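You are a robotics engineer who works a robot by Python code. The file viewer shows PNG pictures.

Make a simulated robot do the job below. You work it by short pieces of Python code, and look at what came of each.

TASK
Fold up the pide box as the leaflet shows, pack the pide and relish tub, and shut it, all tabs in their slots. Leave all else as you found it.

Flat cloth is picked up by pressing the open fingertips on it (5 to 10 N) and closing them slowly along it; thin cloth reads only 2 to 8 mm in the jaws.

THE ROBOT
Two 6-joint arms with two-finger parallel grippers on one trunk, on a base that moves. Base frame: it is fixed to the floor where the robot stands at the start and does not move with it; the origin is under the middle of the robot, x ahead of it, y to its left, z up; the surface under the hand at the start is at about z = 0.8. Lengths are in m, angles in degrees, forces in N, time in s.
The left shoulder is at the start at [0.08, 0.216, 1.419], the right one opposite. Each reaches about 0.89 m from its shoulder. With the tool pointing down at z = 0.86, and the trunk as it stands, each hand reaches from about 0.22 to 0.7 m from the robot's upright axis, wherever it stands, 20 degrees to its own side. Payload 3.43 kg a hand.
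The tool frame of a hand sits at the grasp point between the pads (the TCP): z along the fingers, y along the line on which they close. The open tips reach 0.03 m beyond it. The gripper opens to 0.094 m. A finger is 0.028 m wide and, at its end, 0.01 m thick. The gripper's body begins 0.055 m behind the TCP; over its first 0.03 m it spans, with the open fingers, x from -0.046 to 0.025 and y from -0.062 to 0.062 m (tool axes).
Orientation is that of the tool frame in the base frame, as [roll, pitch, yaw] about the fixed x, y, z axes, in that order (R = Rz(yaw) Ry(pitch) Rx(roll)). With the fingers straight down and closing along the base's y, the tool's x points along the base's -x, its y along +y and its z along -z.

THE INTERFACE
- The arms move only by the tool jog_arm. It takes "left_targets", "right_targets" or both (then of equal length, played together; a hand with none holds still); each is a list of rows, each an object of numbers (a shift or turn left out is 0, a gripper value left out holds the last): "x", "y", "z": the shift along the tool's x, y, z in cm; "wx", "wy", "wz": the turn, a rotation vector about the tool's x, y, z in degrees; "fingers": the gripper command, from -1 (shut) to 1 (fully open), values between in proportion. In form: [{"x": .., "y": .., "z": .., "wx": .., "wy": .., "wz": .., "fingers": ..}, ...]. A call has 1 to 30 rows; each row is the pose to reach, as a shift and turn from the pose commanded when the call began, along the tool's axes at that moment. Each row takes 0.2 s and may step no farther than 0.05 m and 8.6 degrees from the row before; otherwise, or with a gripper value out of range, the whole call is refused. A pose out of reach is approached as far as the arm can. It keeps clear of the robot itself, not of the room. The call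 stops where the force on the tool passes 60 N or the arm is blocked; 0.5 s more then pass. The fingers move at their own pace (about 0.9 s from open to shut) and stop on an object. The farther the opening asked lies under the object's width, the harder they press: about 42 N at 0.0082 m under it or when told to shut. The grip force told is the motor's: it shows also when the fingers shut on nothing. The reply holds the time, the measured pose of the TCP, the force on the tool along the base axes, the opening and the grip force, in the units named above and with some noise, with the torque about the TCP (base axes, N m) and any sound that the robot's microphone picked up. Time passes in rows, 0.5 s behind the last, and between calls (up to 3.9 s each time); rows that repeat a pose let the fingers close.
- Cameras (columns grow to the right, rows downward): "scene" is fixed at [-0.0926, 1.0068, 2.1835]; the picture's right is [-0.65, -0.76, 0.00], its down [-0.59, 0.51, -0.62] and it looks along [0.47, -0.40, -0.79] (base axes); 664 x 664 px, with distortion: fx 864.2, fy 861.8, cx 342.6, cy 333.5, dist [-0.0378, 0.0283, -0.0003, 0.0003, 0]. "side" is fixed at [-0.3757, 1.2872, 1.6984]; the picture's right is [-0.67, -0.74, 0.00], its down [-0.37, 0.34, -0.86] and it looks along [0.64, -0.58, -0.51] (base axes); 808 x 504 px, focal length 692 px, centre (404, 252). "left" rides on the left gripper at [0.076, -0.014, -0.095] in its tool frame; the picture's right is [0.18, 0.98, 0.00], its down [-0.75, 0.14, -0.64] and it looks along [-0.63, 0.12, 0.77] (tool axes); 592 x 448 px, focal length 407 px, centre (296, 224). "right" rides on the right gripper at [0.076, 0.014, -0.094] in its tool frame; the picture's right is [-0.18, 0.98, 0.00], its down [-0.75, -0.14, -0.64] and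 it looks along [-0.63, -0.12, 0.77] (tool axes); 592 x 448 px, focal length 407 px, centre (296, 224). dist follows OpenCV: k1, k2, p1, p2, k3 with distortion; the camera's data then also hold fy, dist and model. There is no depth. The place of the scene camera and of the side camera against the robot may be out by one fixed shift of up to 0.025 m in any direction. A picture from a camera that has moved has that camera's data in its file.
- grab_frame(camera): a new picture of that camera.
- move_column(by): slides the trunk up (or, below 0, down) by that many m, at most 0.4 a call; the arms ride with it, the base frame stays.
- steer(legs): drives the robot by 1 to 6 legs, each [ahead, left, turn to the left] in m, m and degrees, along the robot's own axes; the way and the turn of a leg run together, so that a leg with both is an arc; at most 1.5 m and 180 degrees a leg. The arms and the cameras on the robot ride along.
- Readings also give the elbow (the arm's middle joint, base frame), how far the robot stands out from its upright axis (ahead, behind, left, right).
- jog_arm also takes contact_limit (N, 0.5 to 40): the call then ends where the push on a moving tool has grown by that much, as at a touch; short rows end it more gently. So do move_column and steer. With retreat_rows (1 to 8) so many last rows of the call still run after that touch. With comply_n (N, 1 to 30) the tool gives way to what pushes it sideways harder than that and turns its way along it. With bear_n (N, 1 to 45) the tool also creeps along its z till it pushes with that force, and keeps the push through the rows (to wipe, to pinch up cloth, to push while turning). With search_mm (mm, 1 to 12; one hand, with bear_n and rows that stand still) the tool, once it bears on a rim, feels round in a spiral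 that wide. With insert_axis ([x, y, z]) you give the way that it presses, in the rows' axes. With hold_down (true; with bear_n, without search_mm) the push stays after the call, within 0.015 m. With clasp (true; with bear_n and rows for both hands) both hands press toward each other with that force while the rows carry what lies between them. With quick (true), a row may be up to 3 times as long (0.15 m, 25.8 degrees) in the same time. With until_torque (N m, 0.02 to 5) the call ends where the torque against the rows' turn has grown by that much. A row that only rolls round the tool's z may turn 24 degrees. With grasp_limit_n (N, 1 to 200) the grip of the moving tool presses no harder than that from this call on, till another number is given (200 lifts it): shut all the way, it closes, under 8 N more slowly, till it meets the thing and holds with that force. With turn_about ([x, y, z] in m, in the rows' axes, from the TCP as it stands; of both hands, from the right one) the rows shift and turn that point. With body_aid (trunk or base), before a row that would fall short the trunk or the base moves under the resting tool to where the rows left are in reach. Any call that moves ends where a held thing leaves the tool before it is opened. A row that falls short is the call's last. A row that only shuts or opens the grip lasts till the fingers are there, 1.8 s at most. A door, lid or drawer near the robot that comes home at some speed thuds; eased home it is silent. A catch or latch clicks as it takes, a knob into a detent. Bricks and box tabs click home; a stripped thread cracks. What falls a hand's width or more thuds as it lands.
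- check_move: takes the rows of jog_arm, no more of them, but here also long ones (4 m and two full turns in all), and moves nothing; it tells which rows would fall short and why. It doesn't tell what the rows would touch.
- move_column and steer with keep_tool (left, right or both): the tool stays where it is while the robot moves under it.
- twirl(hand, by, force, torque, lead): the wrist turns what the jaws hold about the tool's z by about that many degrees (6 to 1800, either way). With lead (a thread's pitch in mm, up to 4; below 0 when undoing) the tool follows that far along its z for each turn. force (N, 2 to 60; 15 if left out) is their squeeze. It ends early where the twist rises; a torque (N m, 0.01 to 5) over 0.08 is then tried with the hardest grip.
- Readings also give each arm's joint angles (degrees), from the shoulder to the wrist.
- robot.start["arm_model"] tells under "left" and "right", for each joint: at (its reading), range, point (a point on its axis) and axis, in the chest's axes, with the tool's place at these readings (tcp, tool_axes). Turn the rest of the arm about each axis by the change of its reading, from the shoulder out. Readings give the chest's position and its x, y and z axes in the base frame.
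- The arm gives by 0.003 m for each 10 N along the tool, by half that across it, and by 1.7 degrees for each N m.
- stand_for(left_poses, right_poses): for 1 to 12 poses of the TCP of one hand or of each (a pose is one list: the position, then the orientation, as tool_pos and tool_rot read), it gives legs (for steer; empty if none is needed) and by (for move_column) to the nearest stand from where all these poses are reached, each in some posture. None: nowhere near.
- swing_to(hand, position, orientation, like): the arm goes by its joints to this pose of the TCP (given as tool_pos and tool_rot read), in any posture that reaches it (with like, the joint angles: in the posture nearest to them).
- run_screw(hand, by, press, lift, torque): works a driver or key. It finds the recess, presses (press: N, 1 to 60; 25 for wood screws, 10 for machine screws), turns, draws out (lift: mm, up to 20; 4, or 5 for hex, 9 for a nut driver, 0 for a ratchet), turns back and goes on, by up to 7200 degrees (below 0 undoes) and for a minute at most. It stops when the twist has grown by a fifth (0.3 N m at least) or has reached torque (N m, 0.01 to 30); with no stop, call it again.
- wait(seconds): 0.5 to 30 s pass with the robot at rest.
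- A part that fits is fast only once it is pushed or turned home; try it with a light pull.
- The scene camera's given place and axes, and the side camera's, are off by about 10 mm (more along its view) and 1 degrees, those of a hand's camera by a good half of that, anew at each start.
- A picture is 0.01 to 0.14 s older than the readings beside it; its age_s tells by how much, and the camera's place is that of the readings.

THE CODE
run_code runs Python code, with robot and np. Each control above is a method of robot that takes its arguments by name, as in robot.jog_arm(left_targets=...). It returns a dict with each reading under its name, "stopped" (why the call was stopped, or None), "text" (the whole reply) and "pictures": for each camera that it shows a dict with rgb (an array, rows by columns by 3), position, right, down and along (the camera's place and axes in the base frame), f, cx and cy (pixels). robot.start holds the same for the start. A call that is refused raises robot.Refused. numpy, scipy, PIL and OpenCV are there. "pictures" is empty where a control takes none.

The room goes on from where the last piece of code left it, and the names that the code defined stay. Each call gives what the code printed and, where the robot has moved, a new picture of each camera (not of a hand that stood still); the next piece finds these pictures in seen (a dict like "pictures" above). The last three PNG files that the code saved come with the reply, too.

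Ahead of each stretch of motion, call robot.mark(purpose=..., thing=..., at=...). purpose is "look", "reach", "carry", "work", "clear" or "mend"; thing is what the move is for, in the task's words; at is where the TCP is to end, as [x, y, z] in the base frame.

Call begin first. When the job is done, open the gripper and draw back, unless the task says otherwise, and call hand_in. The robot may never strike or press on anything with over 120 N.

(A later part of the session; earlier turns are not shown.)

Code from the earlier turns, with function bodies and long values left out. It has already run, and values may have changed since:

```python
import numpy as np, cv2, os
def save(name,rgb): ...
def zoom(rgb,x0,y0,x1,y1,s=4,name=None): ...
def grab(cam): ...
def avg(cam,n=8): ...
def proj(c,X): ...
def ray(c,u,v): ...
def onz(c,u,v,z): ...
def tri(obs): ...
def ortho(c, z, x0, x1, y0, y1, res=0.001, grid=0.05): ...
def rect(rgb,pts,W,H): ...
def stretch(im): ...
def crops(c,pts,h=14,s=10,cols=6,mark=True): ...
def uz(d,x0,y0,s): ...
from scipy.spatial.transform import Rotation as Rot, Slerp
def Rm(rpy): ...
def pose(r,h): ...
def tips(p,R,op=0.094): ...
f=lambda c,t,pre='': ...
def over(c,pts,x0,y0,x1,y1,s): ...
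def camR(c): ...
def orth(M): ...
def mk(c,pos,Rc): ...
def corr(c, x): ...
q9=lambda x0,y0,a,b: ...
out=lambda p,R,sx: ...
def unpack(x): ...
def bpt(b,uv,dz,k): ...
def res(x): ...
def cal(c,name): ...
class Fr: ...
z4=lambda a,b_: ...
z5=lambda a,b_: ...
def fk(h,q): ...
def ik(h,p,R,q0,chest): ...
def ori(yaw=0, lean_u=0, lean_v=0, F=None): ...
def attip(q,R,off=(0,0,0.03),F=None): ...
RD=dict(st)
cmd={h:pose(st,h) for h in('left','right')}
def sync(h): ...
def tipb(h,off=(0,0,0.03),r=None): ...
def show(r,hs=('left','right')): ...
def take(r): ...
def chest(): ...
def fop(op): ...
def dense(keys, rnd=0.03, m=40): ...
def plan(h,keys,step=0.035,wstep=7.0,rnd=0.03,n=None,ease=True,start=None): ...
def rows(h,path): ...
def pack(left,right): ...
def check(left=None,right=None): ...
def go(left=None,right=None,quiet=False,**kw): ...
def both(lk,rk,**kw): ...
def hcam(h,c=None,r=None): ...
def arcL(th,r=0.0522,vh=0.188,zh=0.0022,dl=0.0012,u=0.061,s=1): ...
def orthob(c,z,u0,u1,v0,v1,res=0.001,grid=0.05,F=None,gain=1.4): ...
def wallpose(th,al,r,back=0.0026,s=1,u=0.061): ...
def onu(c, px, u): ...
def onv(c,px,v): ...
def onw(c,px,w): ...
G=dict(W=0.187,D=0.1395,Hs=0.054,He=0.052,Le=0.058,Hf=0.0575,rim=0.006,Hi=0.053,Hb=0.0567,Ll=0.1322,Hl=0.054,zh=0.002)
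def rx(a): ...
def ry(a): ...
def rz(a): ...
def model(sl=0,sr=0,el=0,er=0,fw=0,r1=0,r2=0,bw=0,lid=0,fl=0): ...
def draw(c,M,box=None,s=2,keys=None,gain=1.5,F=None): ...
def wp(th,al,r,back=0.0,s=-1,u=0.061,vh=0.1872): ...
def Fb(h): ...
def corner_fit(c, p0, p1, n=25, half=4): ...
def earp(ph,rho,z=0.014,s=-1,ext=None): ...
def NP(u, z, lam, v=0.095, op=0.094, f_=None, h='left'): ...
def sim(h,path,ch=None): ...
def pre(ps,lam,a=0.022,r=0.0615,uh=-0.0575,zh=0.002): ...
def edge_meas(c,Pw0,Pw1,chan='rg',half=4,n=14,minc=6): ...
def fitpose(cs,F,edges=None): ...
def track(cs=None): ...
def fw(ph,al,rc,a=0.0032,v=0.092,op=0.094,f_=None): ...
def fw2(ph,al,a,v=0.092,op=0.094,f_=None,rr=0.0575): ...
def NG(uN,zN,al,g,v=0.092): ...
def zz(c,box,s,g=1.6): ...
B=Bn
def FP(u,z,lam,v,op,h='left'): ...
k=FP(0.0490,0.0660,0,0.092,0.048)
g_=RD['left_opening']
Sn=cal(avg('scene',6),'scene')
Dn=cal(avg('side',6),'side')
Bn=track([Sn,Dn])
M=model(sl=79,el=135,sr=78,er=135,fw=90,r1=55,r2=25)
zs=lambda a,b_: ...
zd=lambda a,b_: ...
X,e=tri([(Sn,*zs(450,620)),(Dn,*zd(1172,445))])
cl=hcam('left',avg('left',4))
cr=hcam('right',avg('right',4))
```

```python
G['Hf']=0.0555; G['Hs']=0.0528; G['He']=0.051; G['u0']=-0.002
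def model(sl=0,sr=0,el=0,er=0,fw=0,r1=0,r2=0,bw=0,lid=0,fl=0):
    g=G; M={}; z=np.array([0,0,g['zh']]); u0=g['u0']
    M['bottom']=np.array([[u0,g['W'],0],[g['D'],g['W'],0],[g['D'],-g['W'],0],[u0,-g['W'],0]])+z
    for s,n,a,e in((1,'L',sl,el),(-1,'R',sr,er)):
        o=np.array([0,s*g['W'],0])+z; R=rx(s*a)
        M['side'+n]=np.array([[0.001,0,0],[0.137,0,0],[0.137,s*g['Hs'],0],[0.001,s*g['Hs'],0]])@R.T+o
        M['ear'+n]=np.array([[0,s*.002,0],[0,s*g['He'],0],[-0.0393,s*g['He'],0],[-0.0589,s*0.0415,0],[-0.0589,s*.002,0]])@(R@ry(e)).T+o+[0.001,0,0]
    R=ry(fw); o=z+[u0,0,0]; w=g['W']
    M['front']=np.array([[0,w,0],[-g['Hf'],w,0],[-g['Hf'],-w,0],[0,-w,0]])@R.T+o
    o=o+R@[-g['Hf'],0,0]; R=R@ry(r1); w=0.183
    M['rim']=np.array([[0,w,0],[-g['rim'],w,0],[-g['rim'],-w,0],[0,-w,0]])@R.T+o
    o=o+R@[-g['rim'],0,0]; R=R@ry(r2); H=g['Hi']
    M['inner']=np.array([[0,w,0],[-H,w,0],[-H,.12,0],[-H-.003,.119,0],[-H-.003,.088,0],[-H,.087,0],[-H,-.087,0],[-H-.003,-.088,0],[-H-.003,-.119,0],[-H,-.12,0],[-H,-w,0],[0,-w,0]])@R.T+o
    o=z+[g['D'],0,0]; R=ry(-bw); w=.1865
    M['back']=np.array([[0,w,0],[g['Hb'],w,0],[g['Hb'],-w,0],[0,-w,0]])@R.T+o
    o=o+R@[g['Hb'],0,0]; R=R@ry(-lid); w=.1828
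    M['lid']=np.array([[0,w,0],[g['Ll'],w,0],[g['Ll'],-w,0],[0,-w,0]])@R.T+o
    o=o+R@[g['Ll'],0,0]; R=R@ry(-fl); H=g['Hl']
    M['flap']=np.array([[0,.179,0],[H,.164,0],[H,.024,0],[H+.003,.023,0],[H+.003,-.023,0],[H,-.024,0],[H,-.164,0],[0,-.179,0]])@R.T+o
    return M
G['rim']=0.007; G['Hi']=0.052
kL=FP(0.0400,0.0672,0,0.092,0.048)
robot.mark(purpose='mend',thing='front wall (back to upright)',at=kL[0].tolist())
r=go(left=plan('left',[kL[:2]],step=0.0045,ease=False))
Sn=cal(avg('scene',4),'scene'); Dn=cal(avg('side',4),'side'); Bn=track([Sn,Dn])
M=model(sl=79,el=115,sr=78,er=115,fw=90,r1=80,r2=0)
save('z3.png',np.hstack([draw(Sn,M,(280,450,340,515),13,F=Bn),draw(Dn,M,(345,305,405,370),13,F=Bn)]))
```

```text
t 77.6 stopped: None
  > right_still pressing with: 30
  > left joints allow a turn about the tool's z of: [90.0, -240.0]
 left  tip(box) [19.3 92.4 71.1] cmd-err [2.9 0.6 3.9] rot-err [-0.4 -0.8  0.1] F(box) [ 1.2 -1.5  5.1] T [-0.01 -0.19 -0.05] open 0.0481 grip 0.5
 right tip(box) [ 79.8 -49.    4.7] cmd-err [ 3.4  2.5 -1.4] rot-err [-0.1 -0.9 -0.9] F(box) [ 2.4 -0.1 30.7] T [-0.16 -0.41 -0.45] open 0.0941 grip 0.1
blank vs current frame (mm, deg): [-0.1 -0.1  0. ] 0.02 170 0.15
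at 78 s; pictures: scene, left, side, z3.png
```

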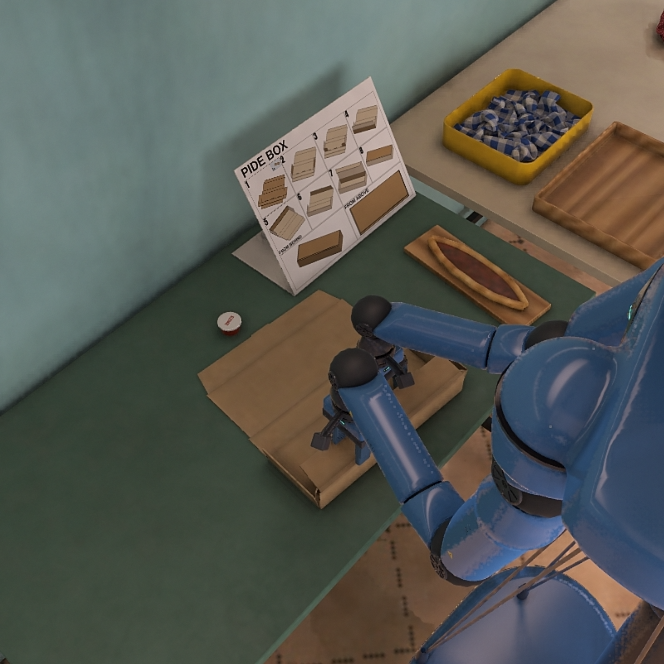

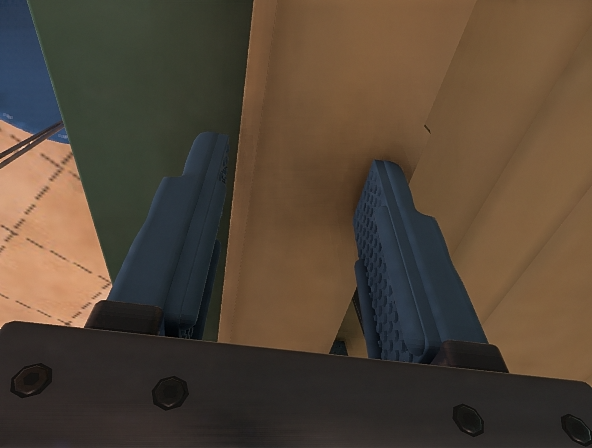

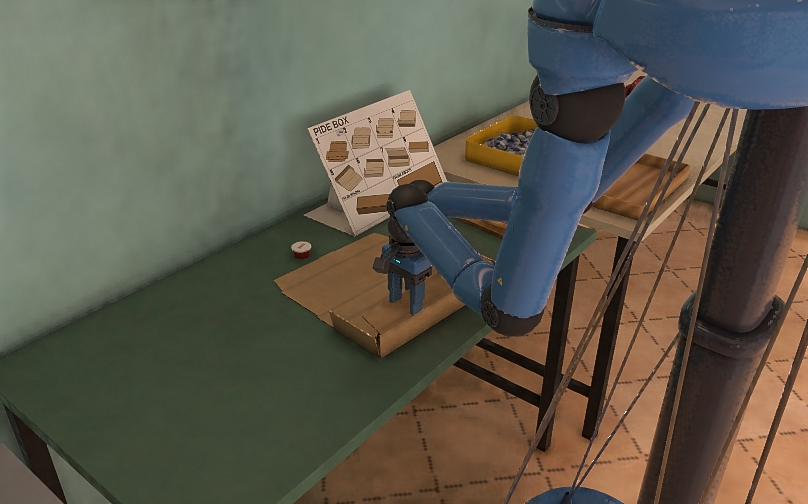

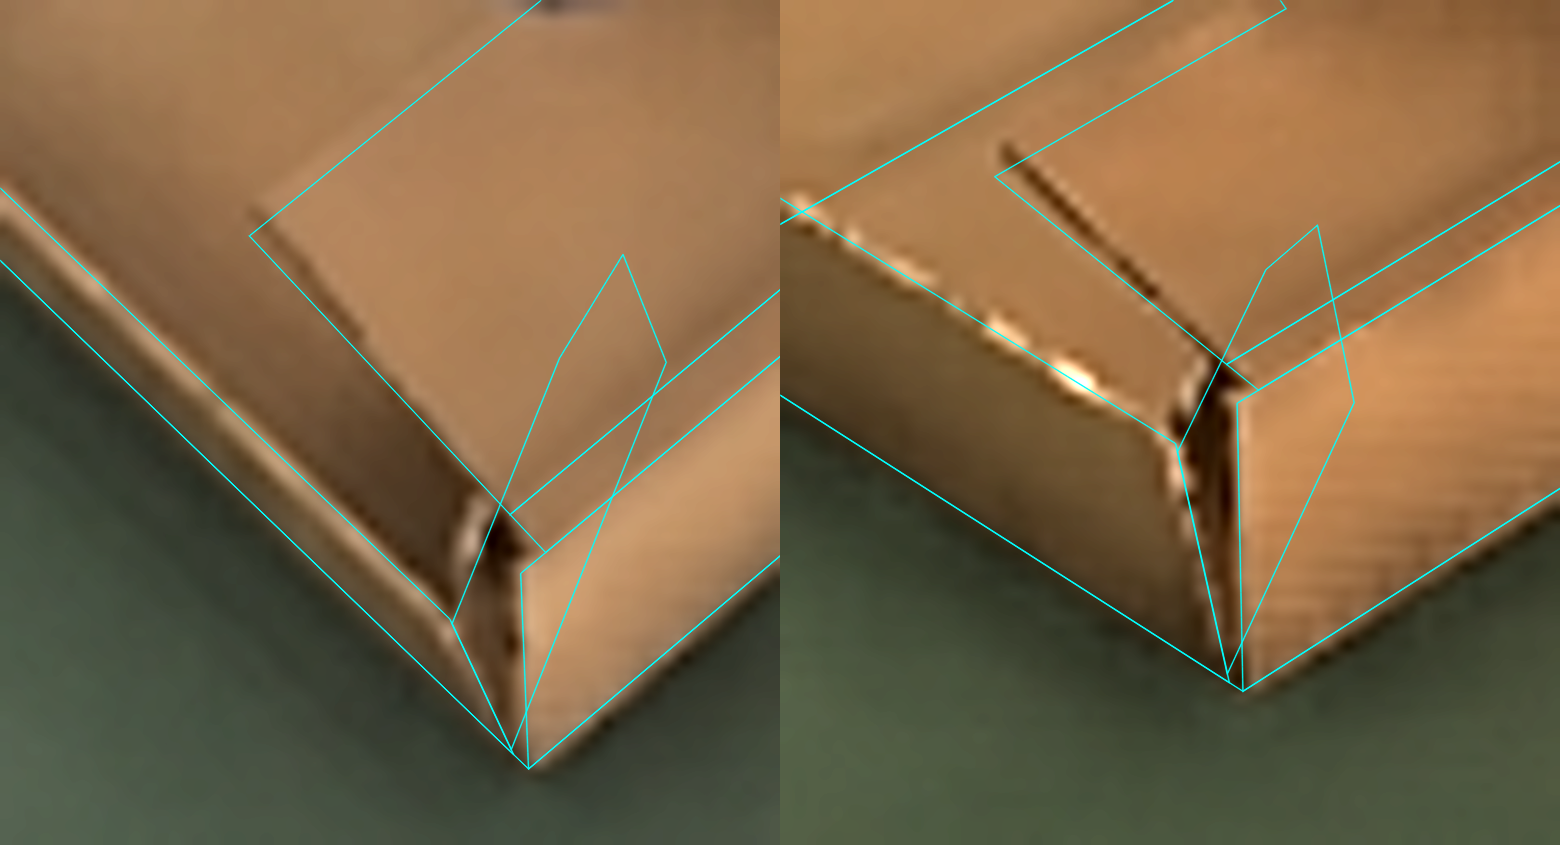

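```python
B=Bn
pm,Rm_=pose(RD,'right'); RB=ori(0,-10)
# aim of the holding hand: about 14 mm along its tool axis beyond the measured place, and turned as it was given
Rc=cmd['right'][1]; cmd['right']=(pm+Rc@np.array([0,0,0.014])+B.R@np.array([0.001,-0.001,0]),Rc)
RY=ori(90)
keys=[(attip((0.088,-0.055,0.060),ori(8,-8)),ori(8,-8),1.0),(attip((0.085,-0.085,0.092),ori(25,-5)),ori(25,-5),0.8),(attip((0.052,-0.228,0.088),ori(80)),ori(80),fop(0.055)),(attip((0.050,-0.232,0.034),RY),RY,fop(0.055))]
pth=plan('right',keys,step=0.035,wstep=8,rnd=0.02); print(len(pth)); print(np.round([B.b(p+R@np.array([0,0,.03])) for p,R,_ in pth],3)); check(right=pth)
robot.mark(purpose='mend',thing='right side wall (push upright to free its ear)',at=pth[-1][0].tolist())
r=go(right=pth)
Sn=cal(avg('scene',4),'scene'); Dn=cal(avg('side',4),'side'); Bn=track([Sn,Dn]); cr=hcam('right',avg('right',4))
M=model(sl=79,el=118,sr=78,er=118,fw=90,r1=77,r2=0)
save('z1.png',draw(cr,M,F=Bn,keys=['sideR','earR','inner','front','rim']))
```

```text
14
[[ 0.081 -0.051  0.008]
 [ 0.085 -0.054  0.041]
 [ 0.087 -0.064  0.068]
 [ 0.086 -0.077  0.083]
 [ 0.083 -0.093  0.09 ]
 [ 0.079 -0.113  0.091]
 [ 0.074 -0.132  0.091]
 [ 0.07  -0.152  0.09 ]
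 [ 0.065 -0.172  0.09 ]
 [ 0.06  -0.192  0.089]
 [ 0.056 -0.212  0.088]
 [ 0.052 -0.227  0.078]
 [ 0.05  -0.231  0.046]
 [ 0.05  -0.232  0.034]]
every row is in reach
t 80.9 stopped: None
  > right joints allow a turn about the tool's z of: [260.0, -80.0]
 left  tip(box) [21.3 91.8 70. ] cmd-err [ 4.9 -0.1  2.8] rot-err [-0.3 -0.6  0.2] F(box) [ 0.5 -0.2  5.7] T [ 0.03 -0.16 -0.02] open 0.0478 grip 0.0
 right tip(box) [  45.7 -231.    34.3] cmd-err [-3.7  1.   0.3] rot-err [ 0.   1.1 -0.3] F(box) [0.9 0.4 0.5] T [ 0.03  0.02 -0.01] open 0.0548 grip 0.0
blank vs current frame (mm, deg): [-0.1 -0.2  0. ] 0.0 192 0.16
at 81 s; pictures: scene, right, side, z1.png
```

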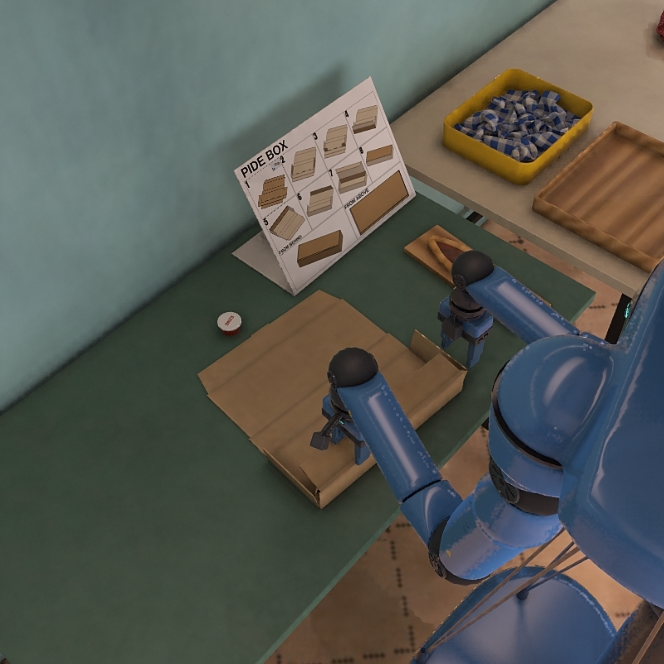

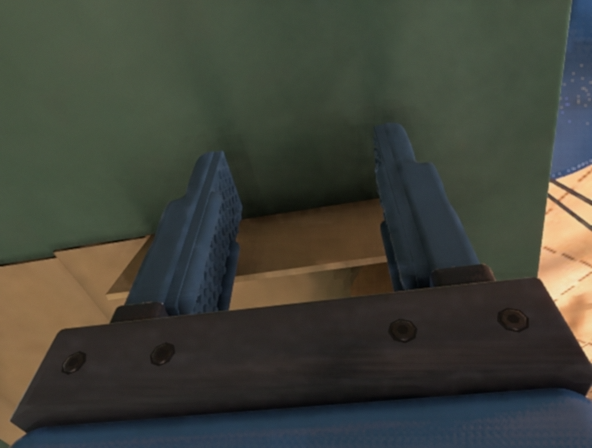

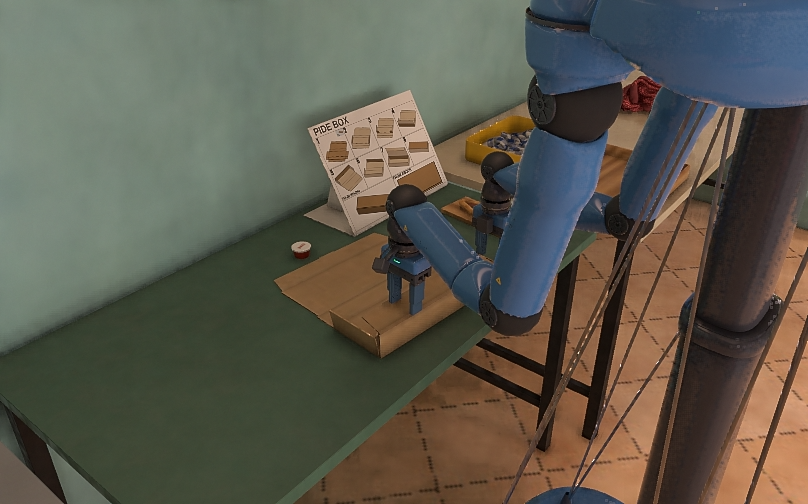

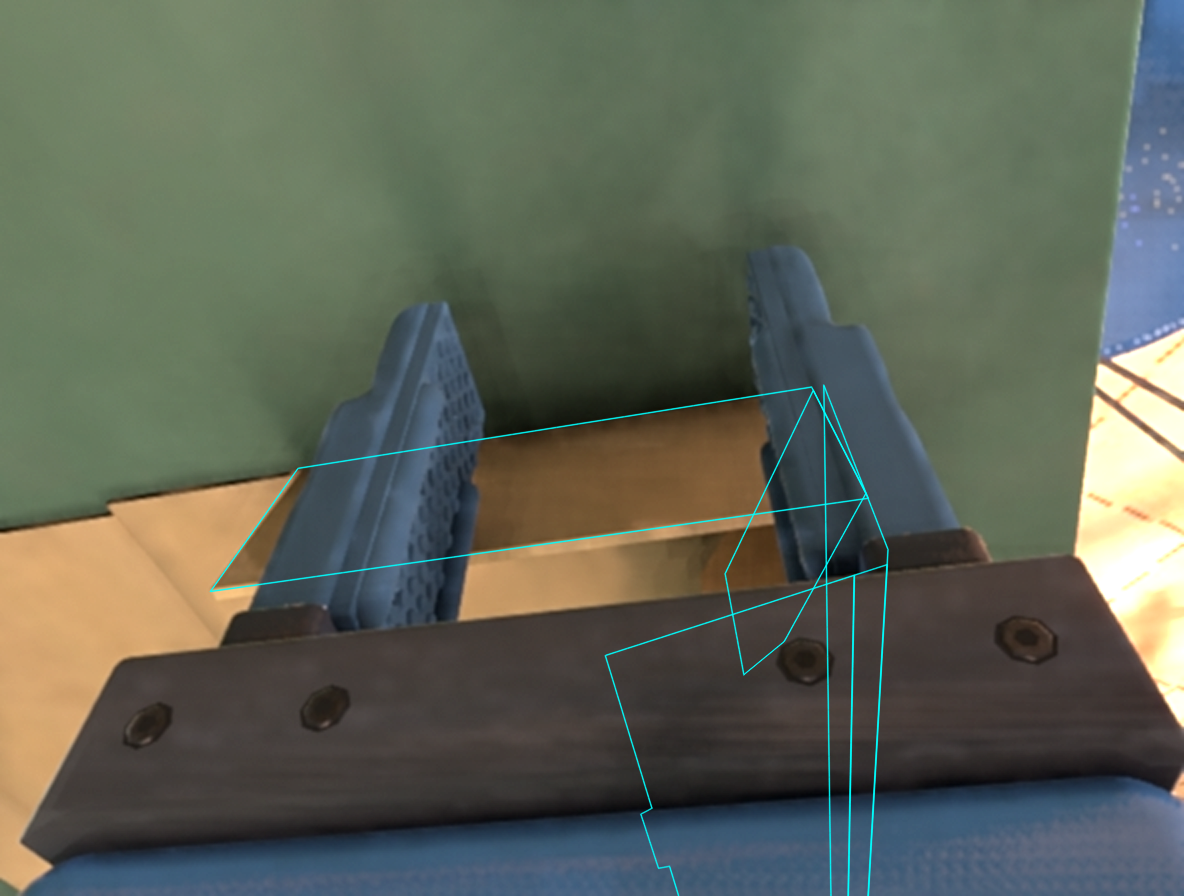

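```python
sync('right'); B=Bn; RY=ori(90)
pth=[(attip(q,RY),RY,None) for q in[(0.046,-0.221,0.034),(0.046,-0.212,0.034),(0.046,-0.2065,0.034),(0.046,-0.2045,0.034)]]
robot.mark(purpose='mend',thing='right side wall (push upright to free its ear)',at=pth[-1][0].tolist())
r=go(right=pth)
Sn=cal(avg('scene',6),'scene'); Dn=cal(avg('side',4),'side'); Bn=track([Sn,Dn]); cr=hcam('right',avg('right',4))
M=model(sl=79,el=118,sr=88,er=92,fw=90,r1=77,r2=0)
save('z1.png',draw(cr,M,F=Bn,keys=['sideR','earR','inner','front','rim']))
save('z2.png',np.hstack([zz(Sn,(420,335,480,400),13),draw(Sn,M,(420,335,480,400),13,F=Bn)]))
```

```text
t 82.2 stopped: None
  > right joints allow a turn about the tool's z of: [250.0, -80.0]
 left  tip(box) [19.6 93.  70.3] cmd-err [3.1 0.9 3.1] rot-err [-0.2 -0.5  0.2] F(box) [-1.8 -0.5  4.1] T [ 0.01 -0.09  0.  ] open 0.048 grip 0.1
 right tip(box) [  45.6 -206.5   32.9] cmd-err [-0.7 -2.1 -1.1] rot-err [ 0.2 -0.5  0.1] F(box) [-0.3 -2.5  0.7] T [ 0.02 -0.06 -0.06] open 0.0548 grip 0.0
blank vs current frame (mm, deg): [0.1 0.2 0. ] -0.02 192 0.17
at 82 s; pictures: scene, right, side, z1.png, z2.png
```

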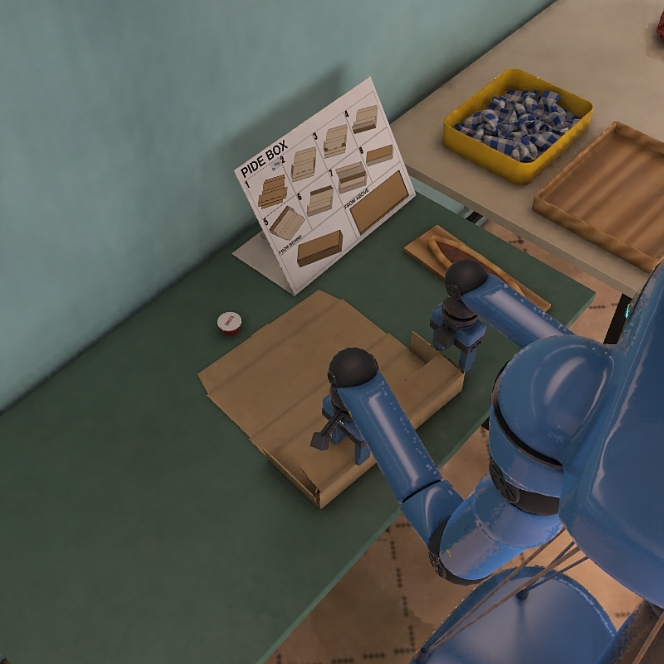

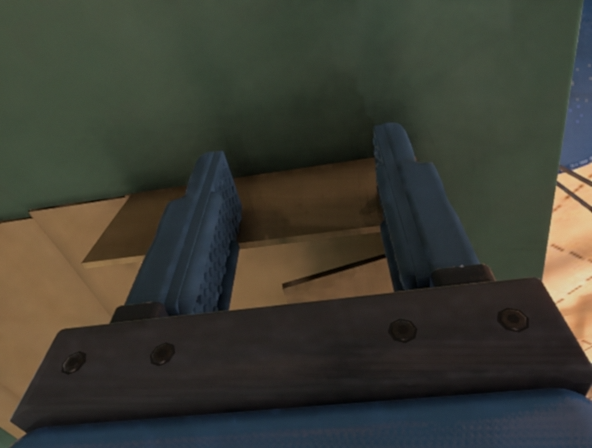

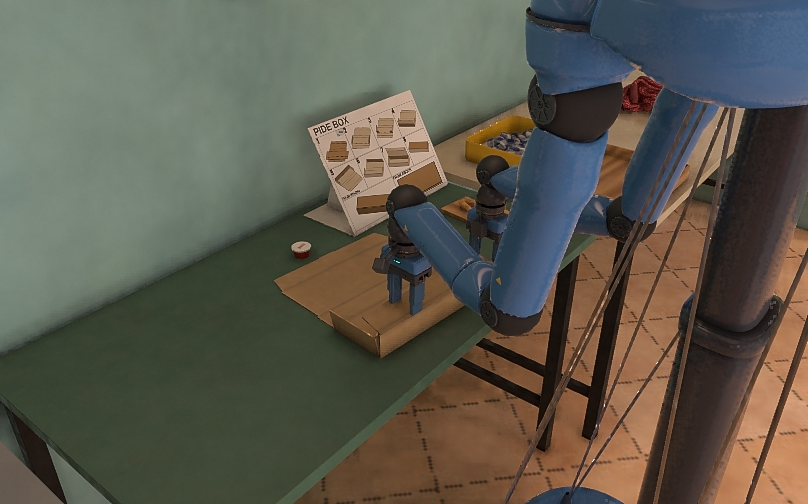

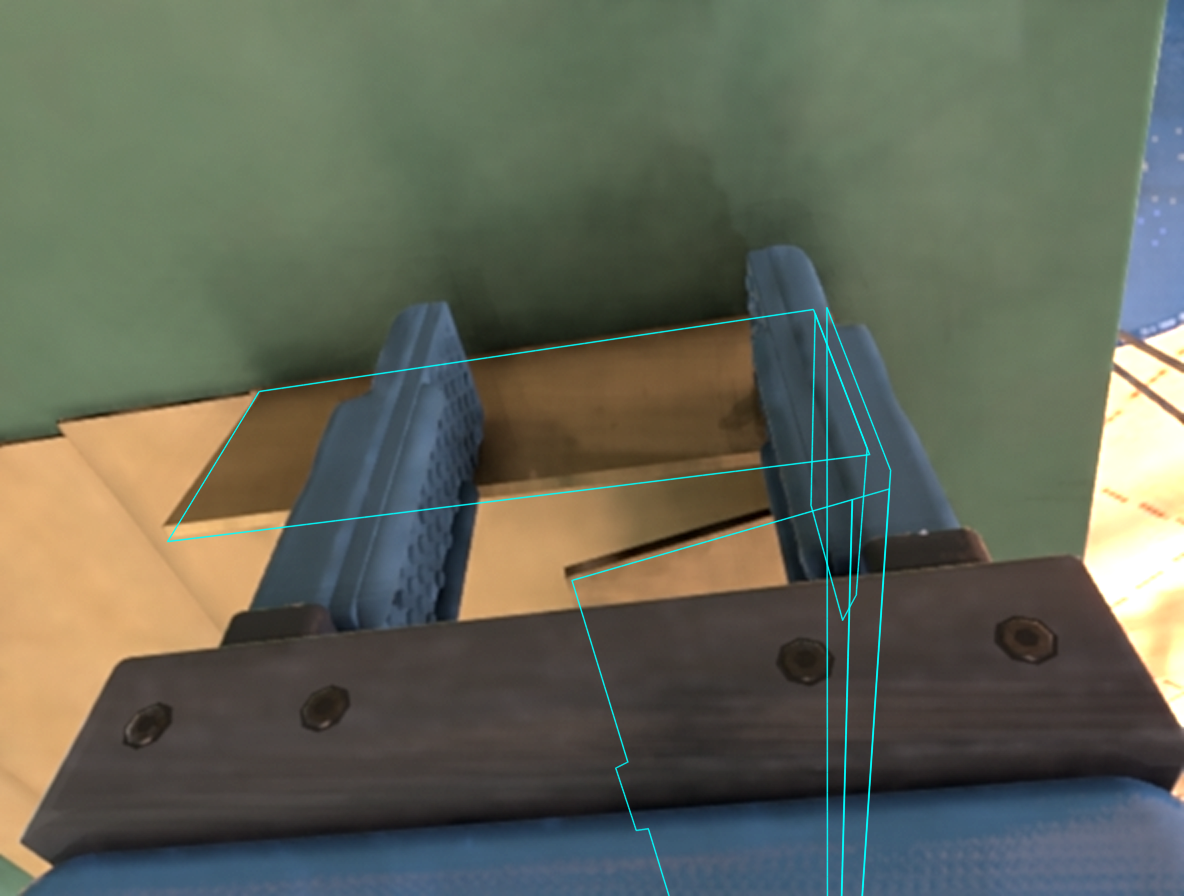

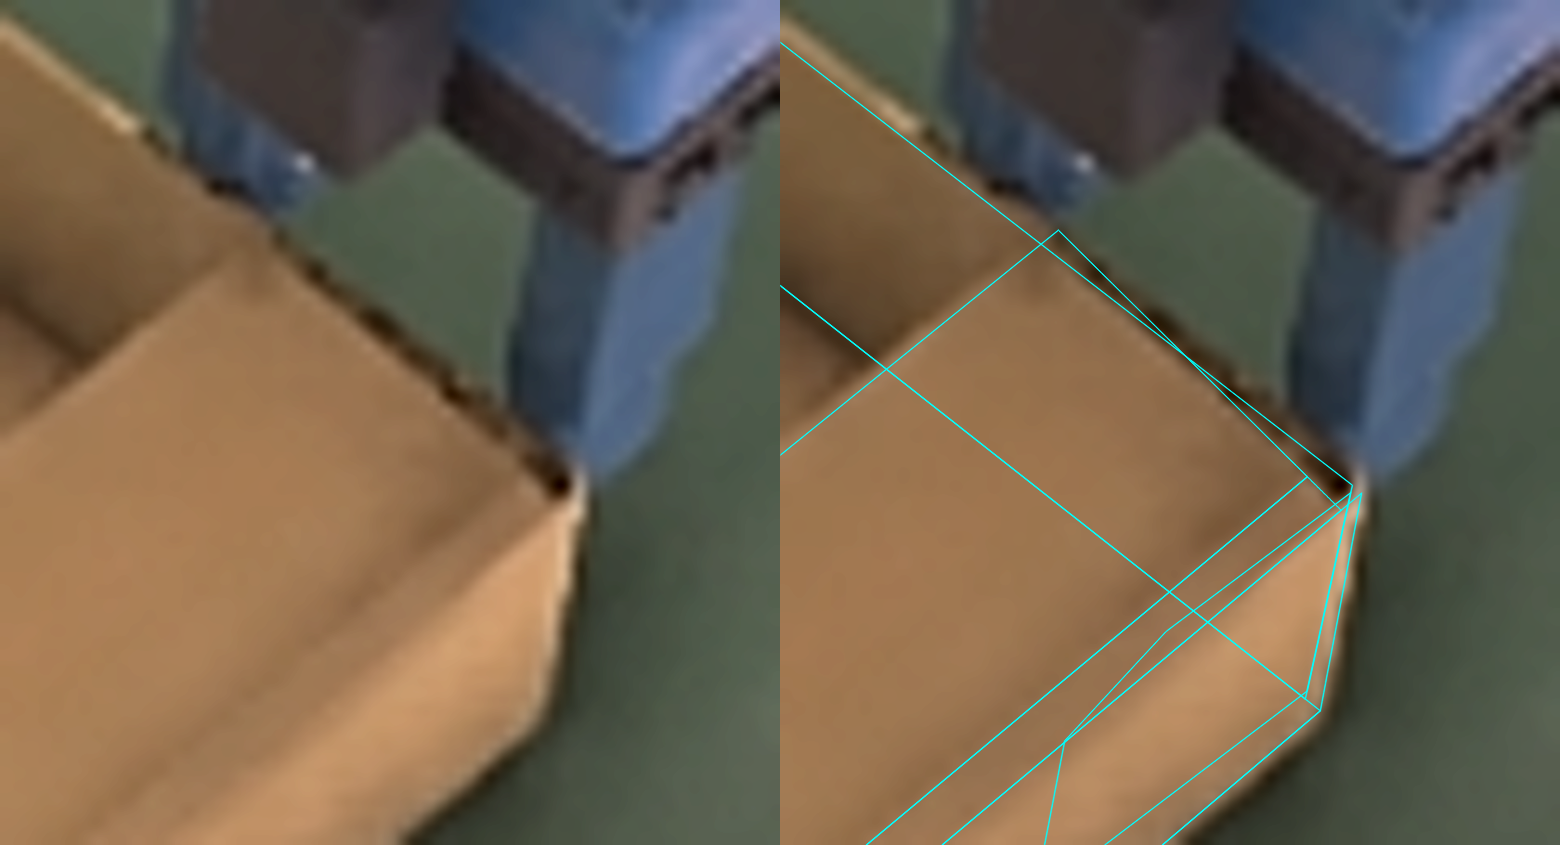

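```python
B=Bn
def NR(uN,zN,al,g,v=-0.045): return NP(uN,zN,al,v,g,fop(g),h='right')
keys=[(attip((0.044,-0.222,0.050),RY),RY,fop(0.055)),(attip((0.036,-0.212,0.092),ori(90,8)),ori(90,8),fop(0.055)),NR(-0.011,0.072,22,0.049,-0.055),NR(-0.009,0.054,22,0.049),NR(-0.0045,0.0515,22,0.049)]
pth=plan('right',keys,step=0.03,wstep=8,rnd=0.012); print(len(pth)); print(np.round([np.r_[B.b(p+R@np.array([0,.0245,.03])),B.b(p+R@np.array([0,-.0245,.03]))] for p,R,_ in pth],3)); check(right=pth)
```

```text
10
[[ 0.02  -0.215  0.043  0.069 -0.215  0.043]
 [ 0.016 -0.217  0.067  0.065 -0.217  0.071]
 [ 0.011 -0.205  0.087  0.059 -0.205  0.095]
 [ 0.007 -0.178  0.085  0.055 -0.178  0.094]
 [ 0.003 -0.151  0.082  0.05  -0.151  0.093]
 [-0.001 -0.123  0.079  0.046 -0.123  0.092]
 [-0.005 -0.096  0.076  0.041 -0.096  0.092]
 [-0.009 -0.069  0.073  0.037 -0.069  0.091]
 [-0.009 -0.048  0.059  0.036 -0.048  0.077]
 [-0.005 -0.045  0.051  0.041 -0.045  0.07 ]]
every row is in reach
at 82 s; pictures: scene, side
```

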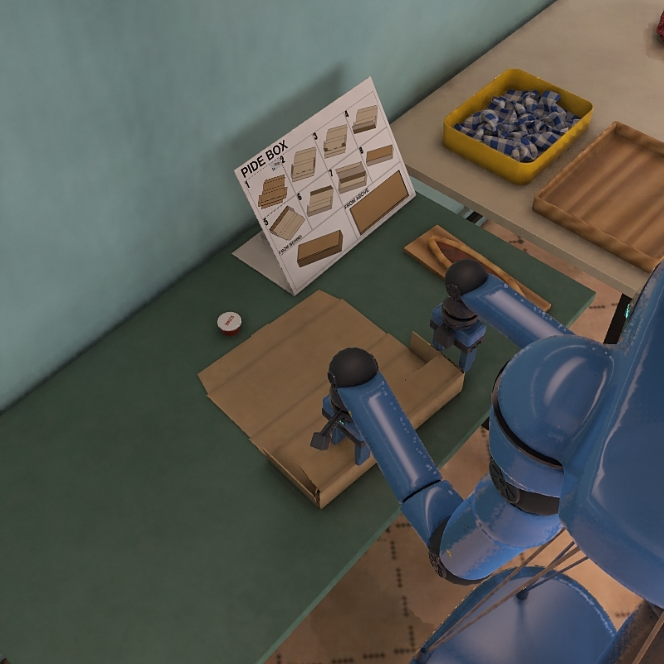

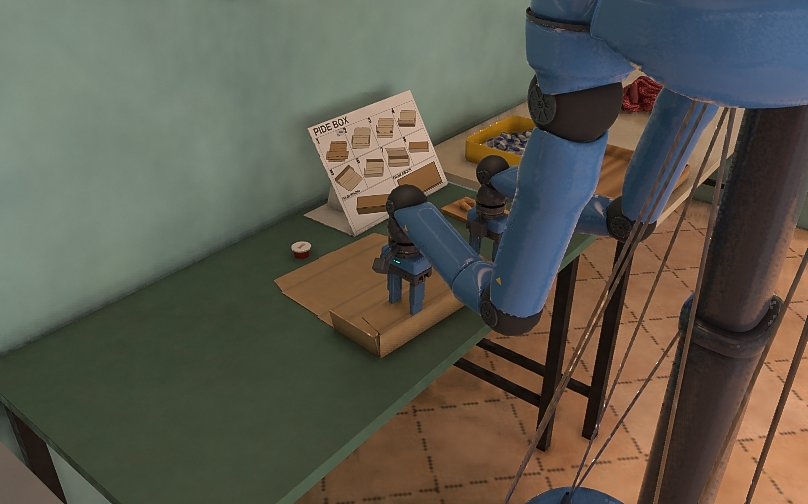

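```python
pth=[(attip((0.046,-0.210,0.035),RY),RY,fop(0.055))]+pth
for i in range(len(pth)): pth[i]=(pth[i][0],pth[i][1],fop(0.055) if i<3 else fop(0.049))
robot.mark(purpose='reach',thing='inner front wall',at=pth[-1][0].tolist())
r=go(right=pth); g_=RD['right_opening']; print('N',np.round(tipb('right',(0,g_/2,.03))*1000,1),'F',np.round(tipb('right',(0,-g_/2,.03))*1000,1))
Sn=cal(avg('scene',6),'scene'); Dn=cal(avg('side',4),'side'); Bn=track([Sn,Dn]); cr=hcam('right',avg('right',4))
M=model(sl=79,el=118,sr=84,er=92,fw=90,r1=77,r2=0)
save('z1.png',draw(cr,M,F=Bn,keys=['sideR','earR','inner','front','rim']))
save('z2.png',np.hstack([zz(Sn,(420,335,480,400),13),draw(Sn,M,(420,335,480,400),13,F=Bn)]))
```

```text
t 84.7 stopped: None
  > right joints allow a turn about the tool's z of: [220.0, -110.0]
 left  tip(box) [19.4 92.7 69.8] cmd-err [3.1 0.9 2.6] rot-err [-0.3 -0.4  0.1] F(box) [-0.7 -0.3  3.6] T [-0.01 -0.14  0.  ] open 0.048 grip 0.2
 right tip(box) [ 16.5 -46.8  59.7] cmd-err [-2.  -1.9 -1.1] rot-err [ 0.1 -0.5 -0. ] F(box) [-1.  -0.1  0.6] T [ 0.    0.   -0.01] open 0.0489 grip 0.1
N [ -6.1 -46.8  50.3] F [ 39.  -46.9  69. ]
blank vs current frame (mm, deg): [-0.  0.  0.] -0.0 192 0.17
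at 85 s; pictures: scene, right, side, z1.png, z2.png
```

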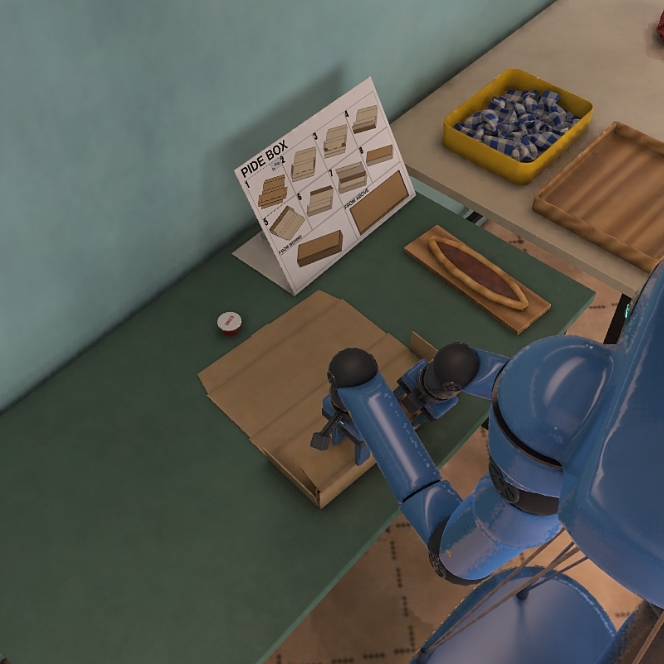

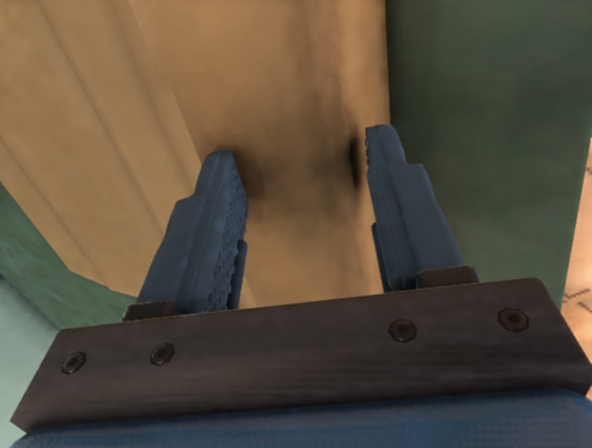

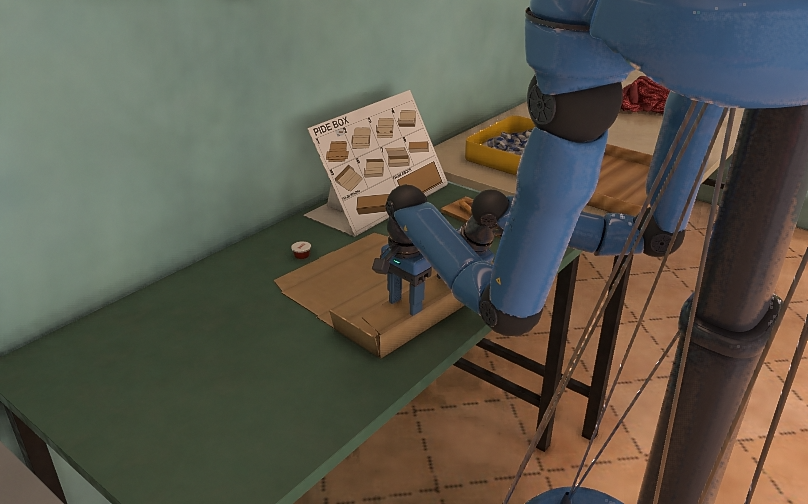

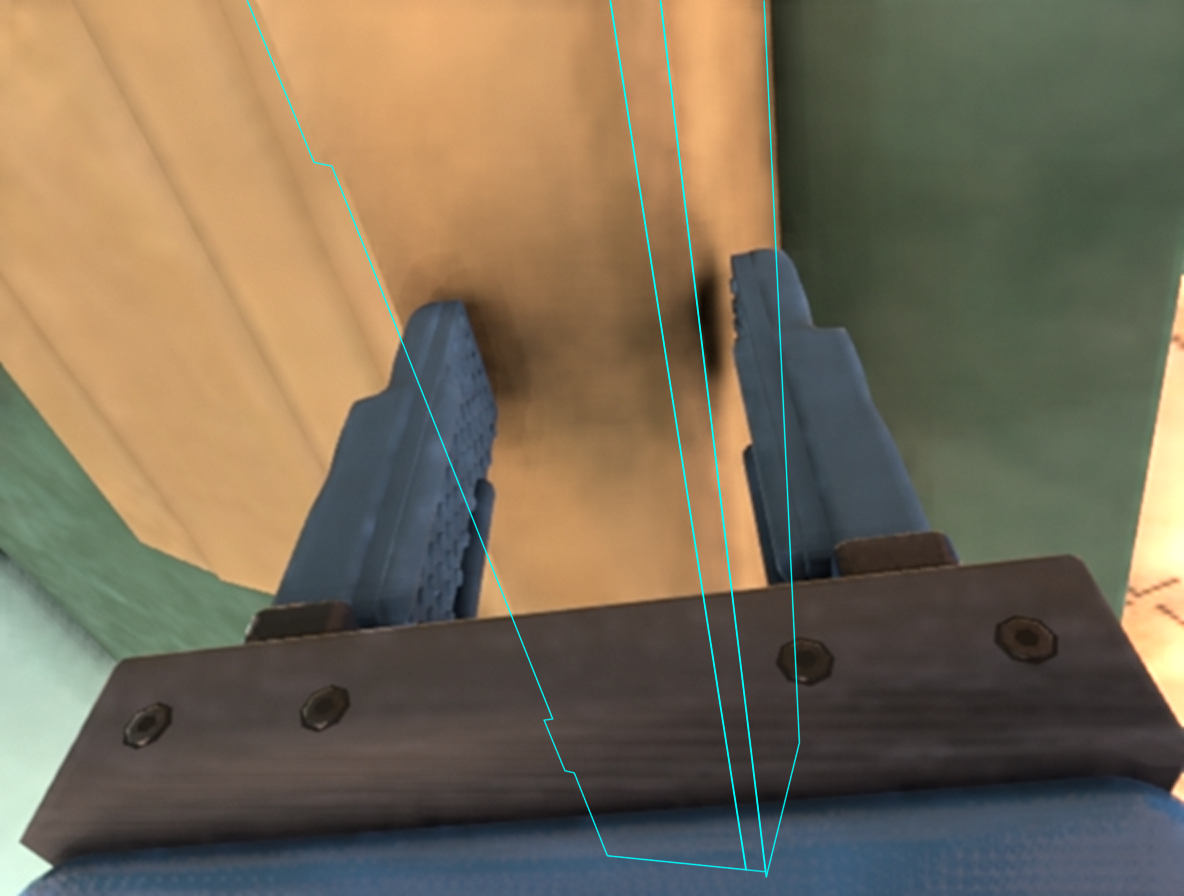

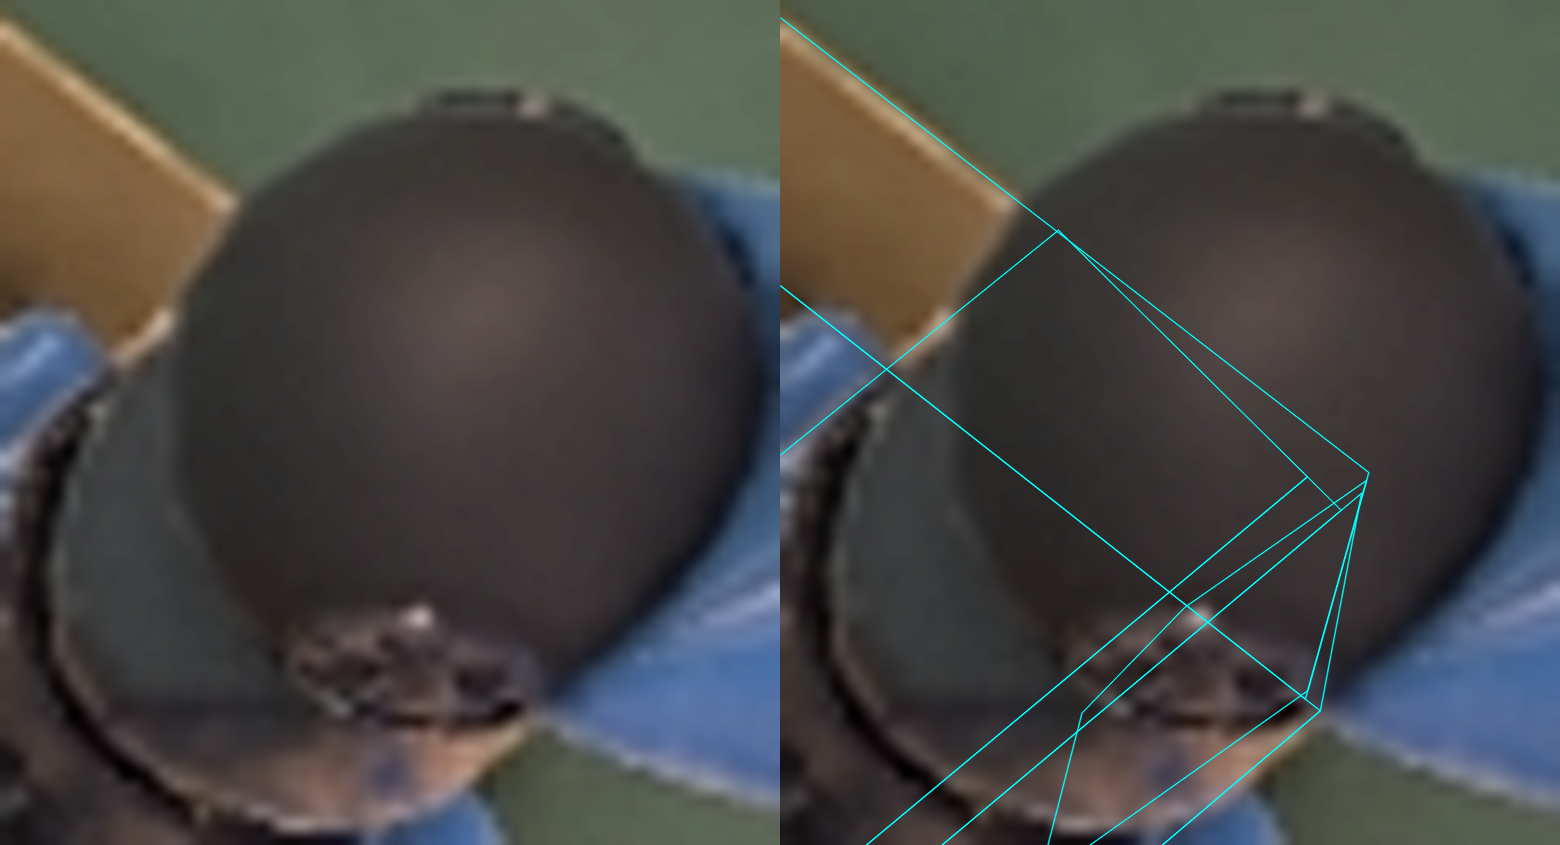

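```python
cmd['right']=(cmd['right'][0]+B.R@np.array([-0.0015,-0.0015,-0.001]),Rot.from_rotvec(B.R@np.radians([0,-0.5,0])).as_matrix()@cmd['right'][1])
cmd['left']=(cmd['left'][0]+B.R@np.array([0.003,0.001,0.001]),cmd['left'][1])
pr_=[NR(-0.0040,0.0495,21,0.049),NR(-0.0032,0.0480,21,0.049)]
LY=ori(-90)
l2=plan('left',[(attip((0.021,0.097,0.090),LY),LY),(attip((0.047,0.232,0.088),LY),LY),(attip((0.049,0.230,0.034),LY),LY)],step=0.035,rnd=0.018)
pl_=[(cmd['left'][0],cmd['left'][1],None)]*2+[(p,R,None) for p,R,_ in l2]
robot.mark(purpose='mend',thing='left side wall (push upright to free its ear)',at=pl_[-1][0].tolist())
r=go(pl_,pr_); g_=RD['right_opening']; print('N',np.round(tipb('right',(0,g_/2,.03))*1000,1),'F',np.round(tipb('right',(0,-g_/2,.03))*1000,1))
Sn=cal(avg('scene',4),'scene'); Dn=cal(avg('side',4),'side'); Bn=track([Sn,Dn]); cl=hcam('left',avg('left',4))
M=model(sl=79,el=118,sr=85,er=92,fw=90,r1=77,r2=0)
save('z1.png',draw(cl,M,F=Bn,keys=['sideL','earL','inner','front','rim']))
```

```text
t 87.0 stopped: None
  > left joints allow a turn about the tool's z of: [70.0, -260.0]
  > right joints allow a turn about the tool's z of: [220.0, -110.0]
 left  tip(box) [ 50.  231.4  32.2] cmd-err [ 1.   1.6 -1.8] rot-err [-0.3 -0.   0.2] F(box) [-0.3 -0.8  0.6] T [-0.03 -0.01 -0.01] open 0.0477 grip 0.1
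 right tip(box) [ 19.9 -46.7  57.9] cmd-err [ 0.1 -1.7  1. ] rot-err [ 0.1 -0.4 -0. ] F(box) [-1.3 -0.6  3.6] T [-0.04 -0.11  0.  ] open 0.0491 grip 0.0
N [ -2.9 -46.7  48.9] F [ 42.8 -46.7  66.8]
blank vs current frame (mm, deg): [ 0.1 -0.2  0. ] 0.06 179 0.17
at 87 s; pictures: scene, right, left, side, z1.png
```

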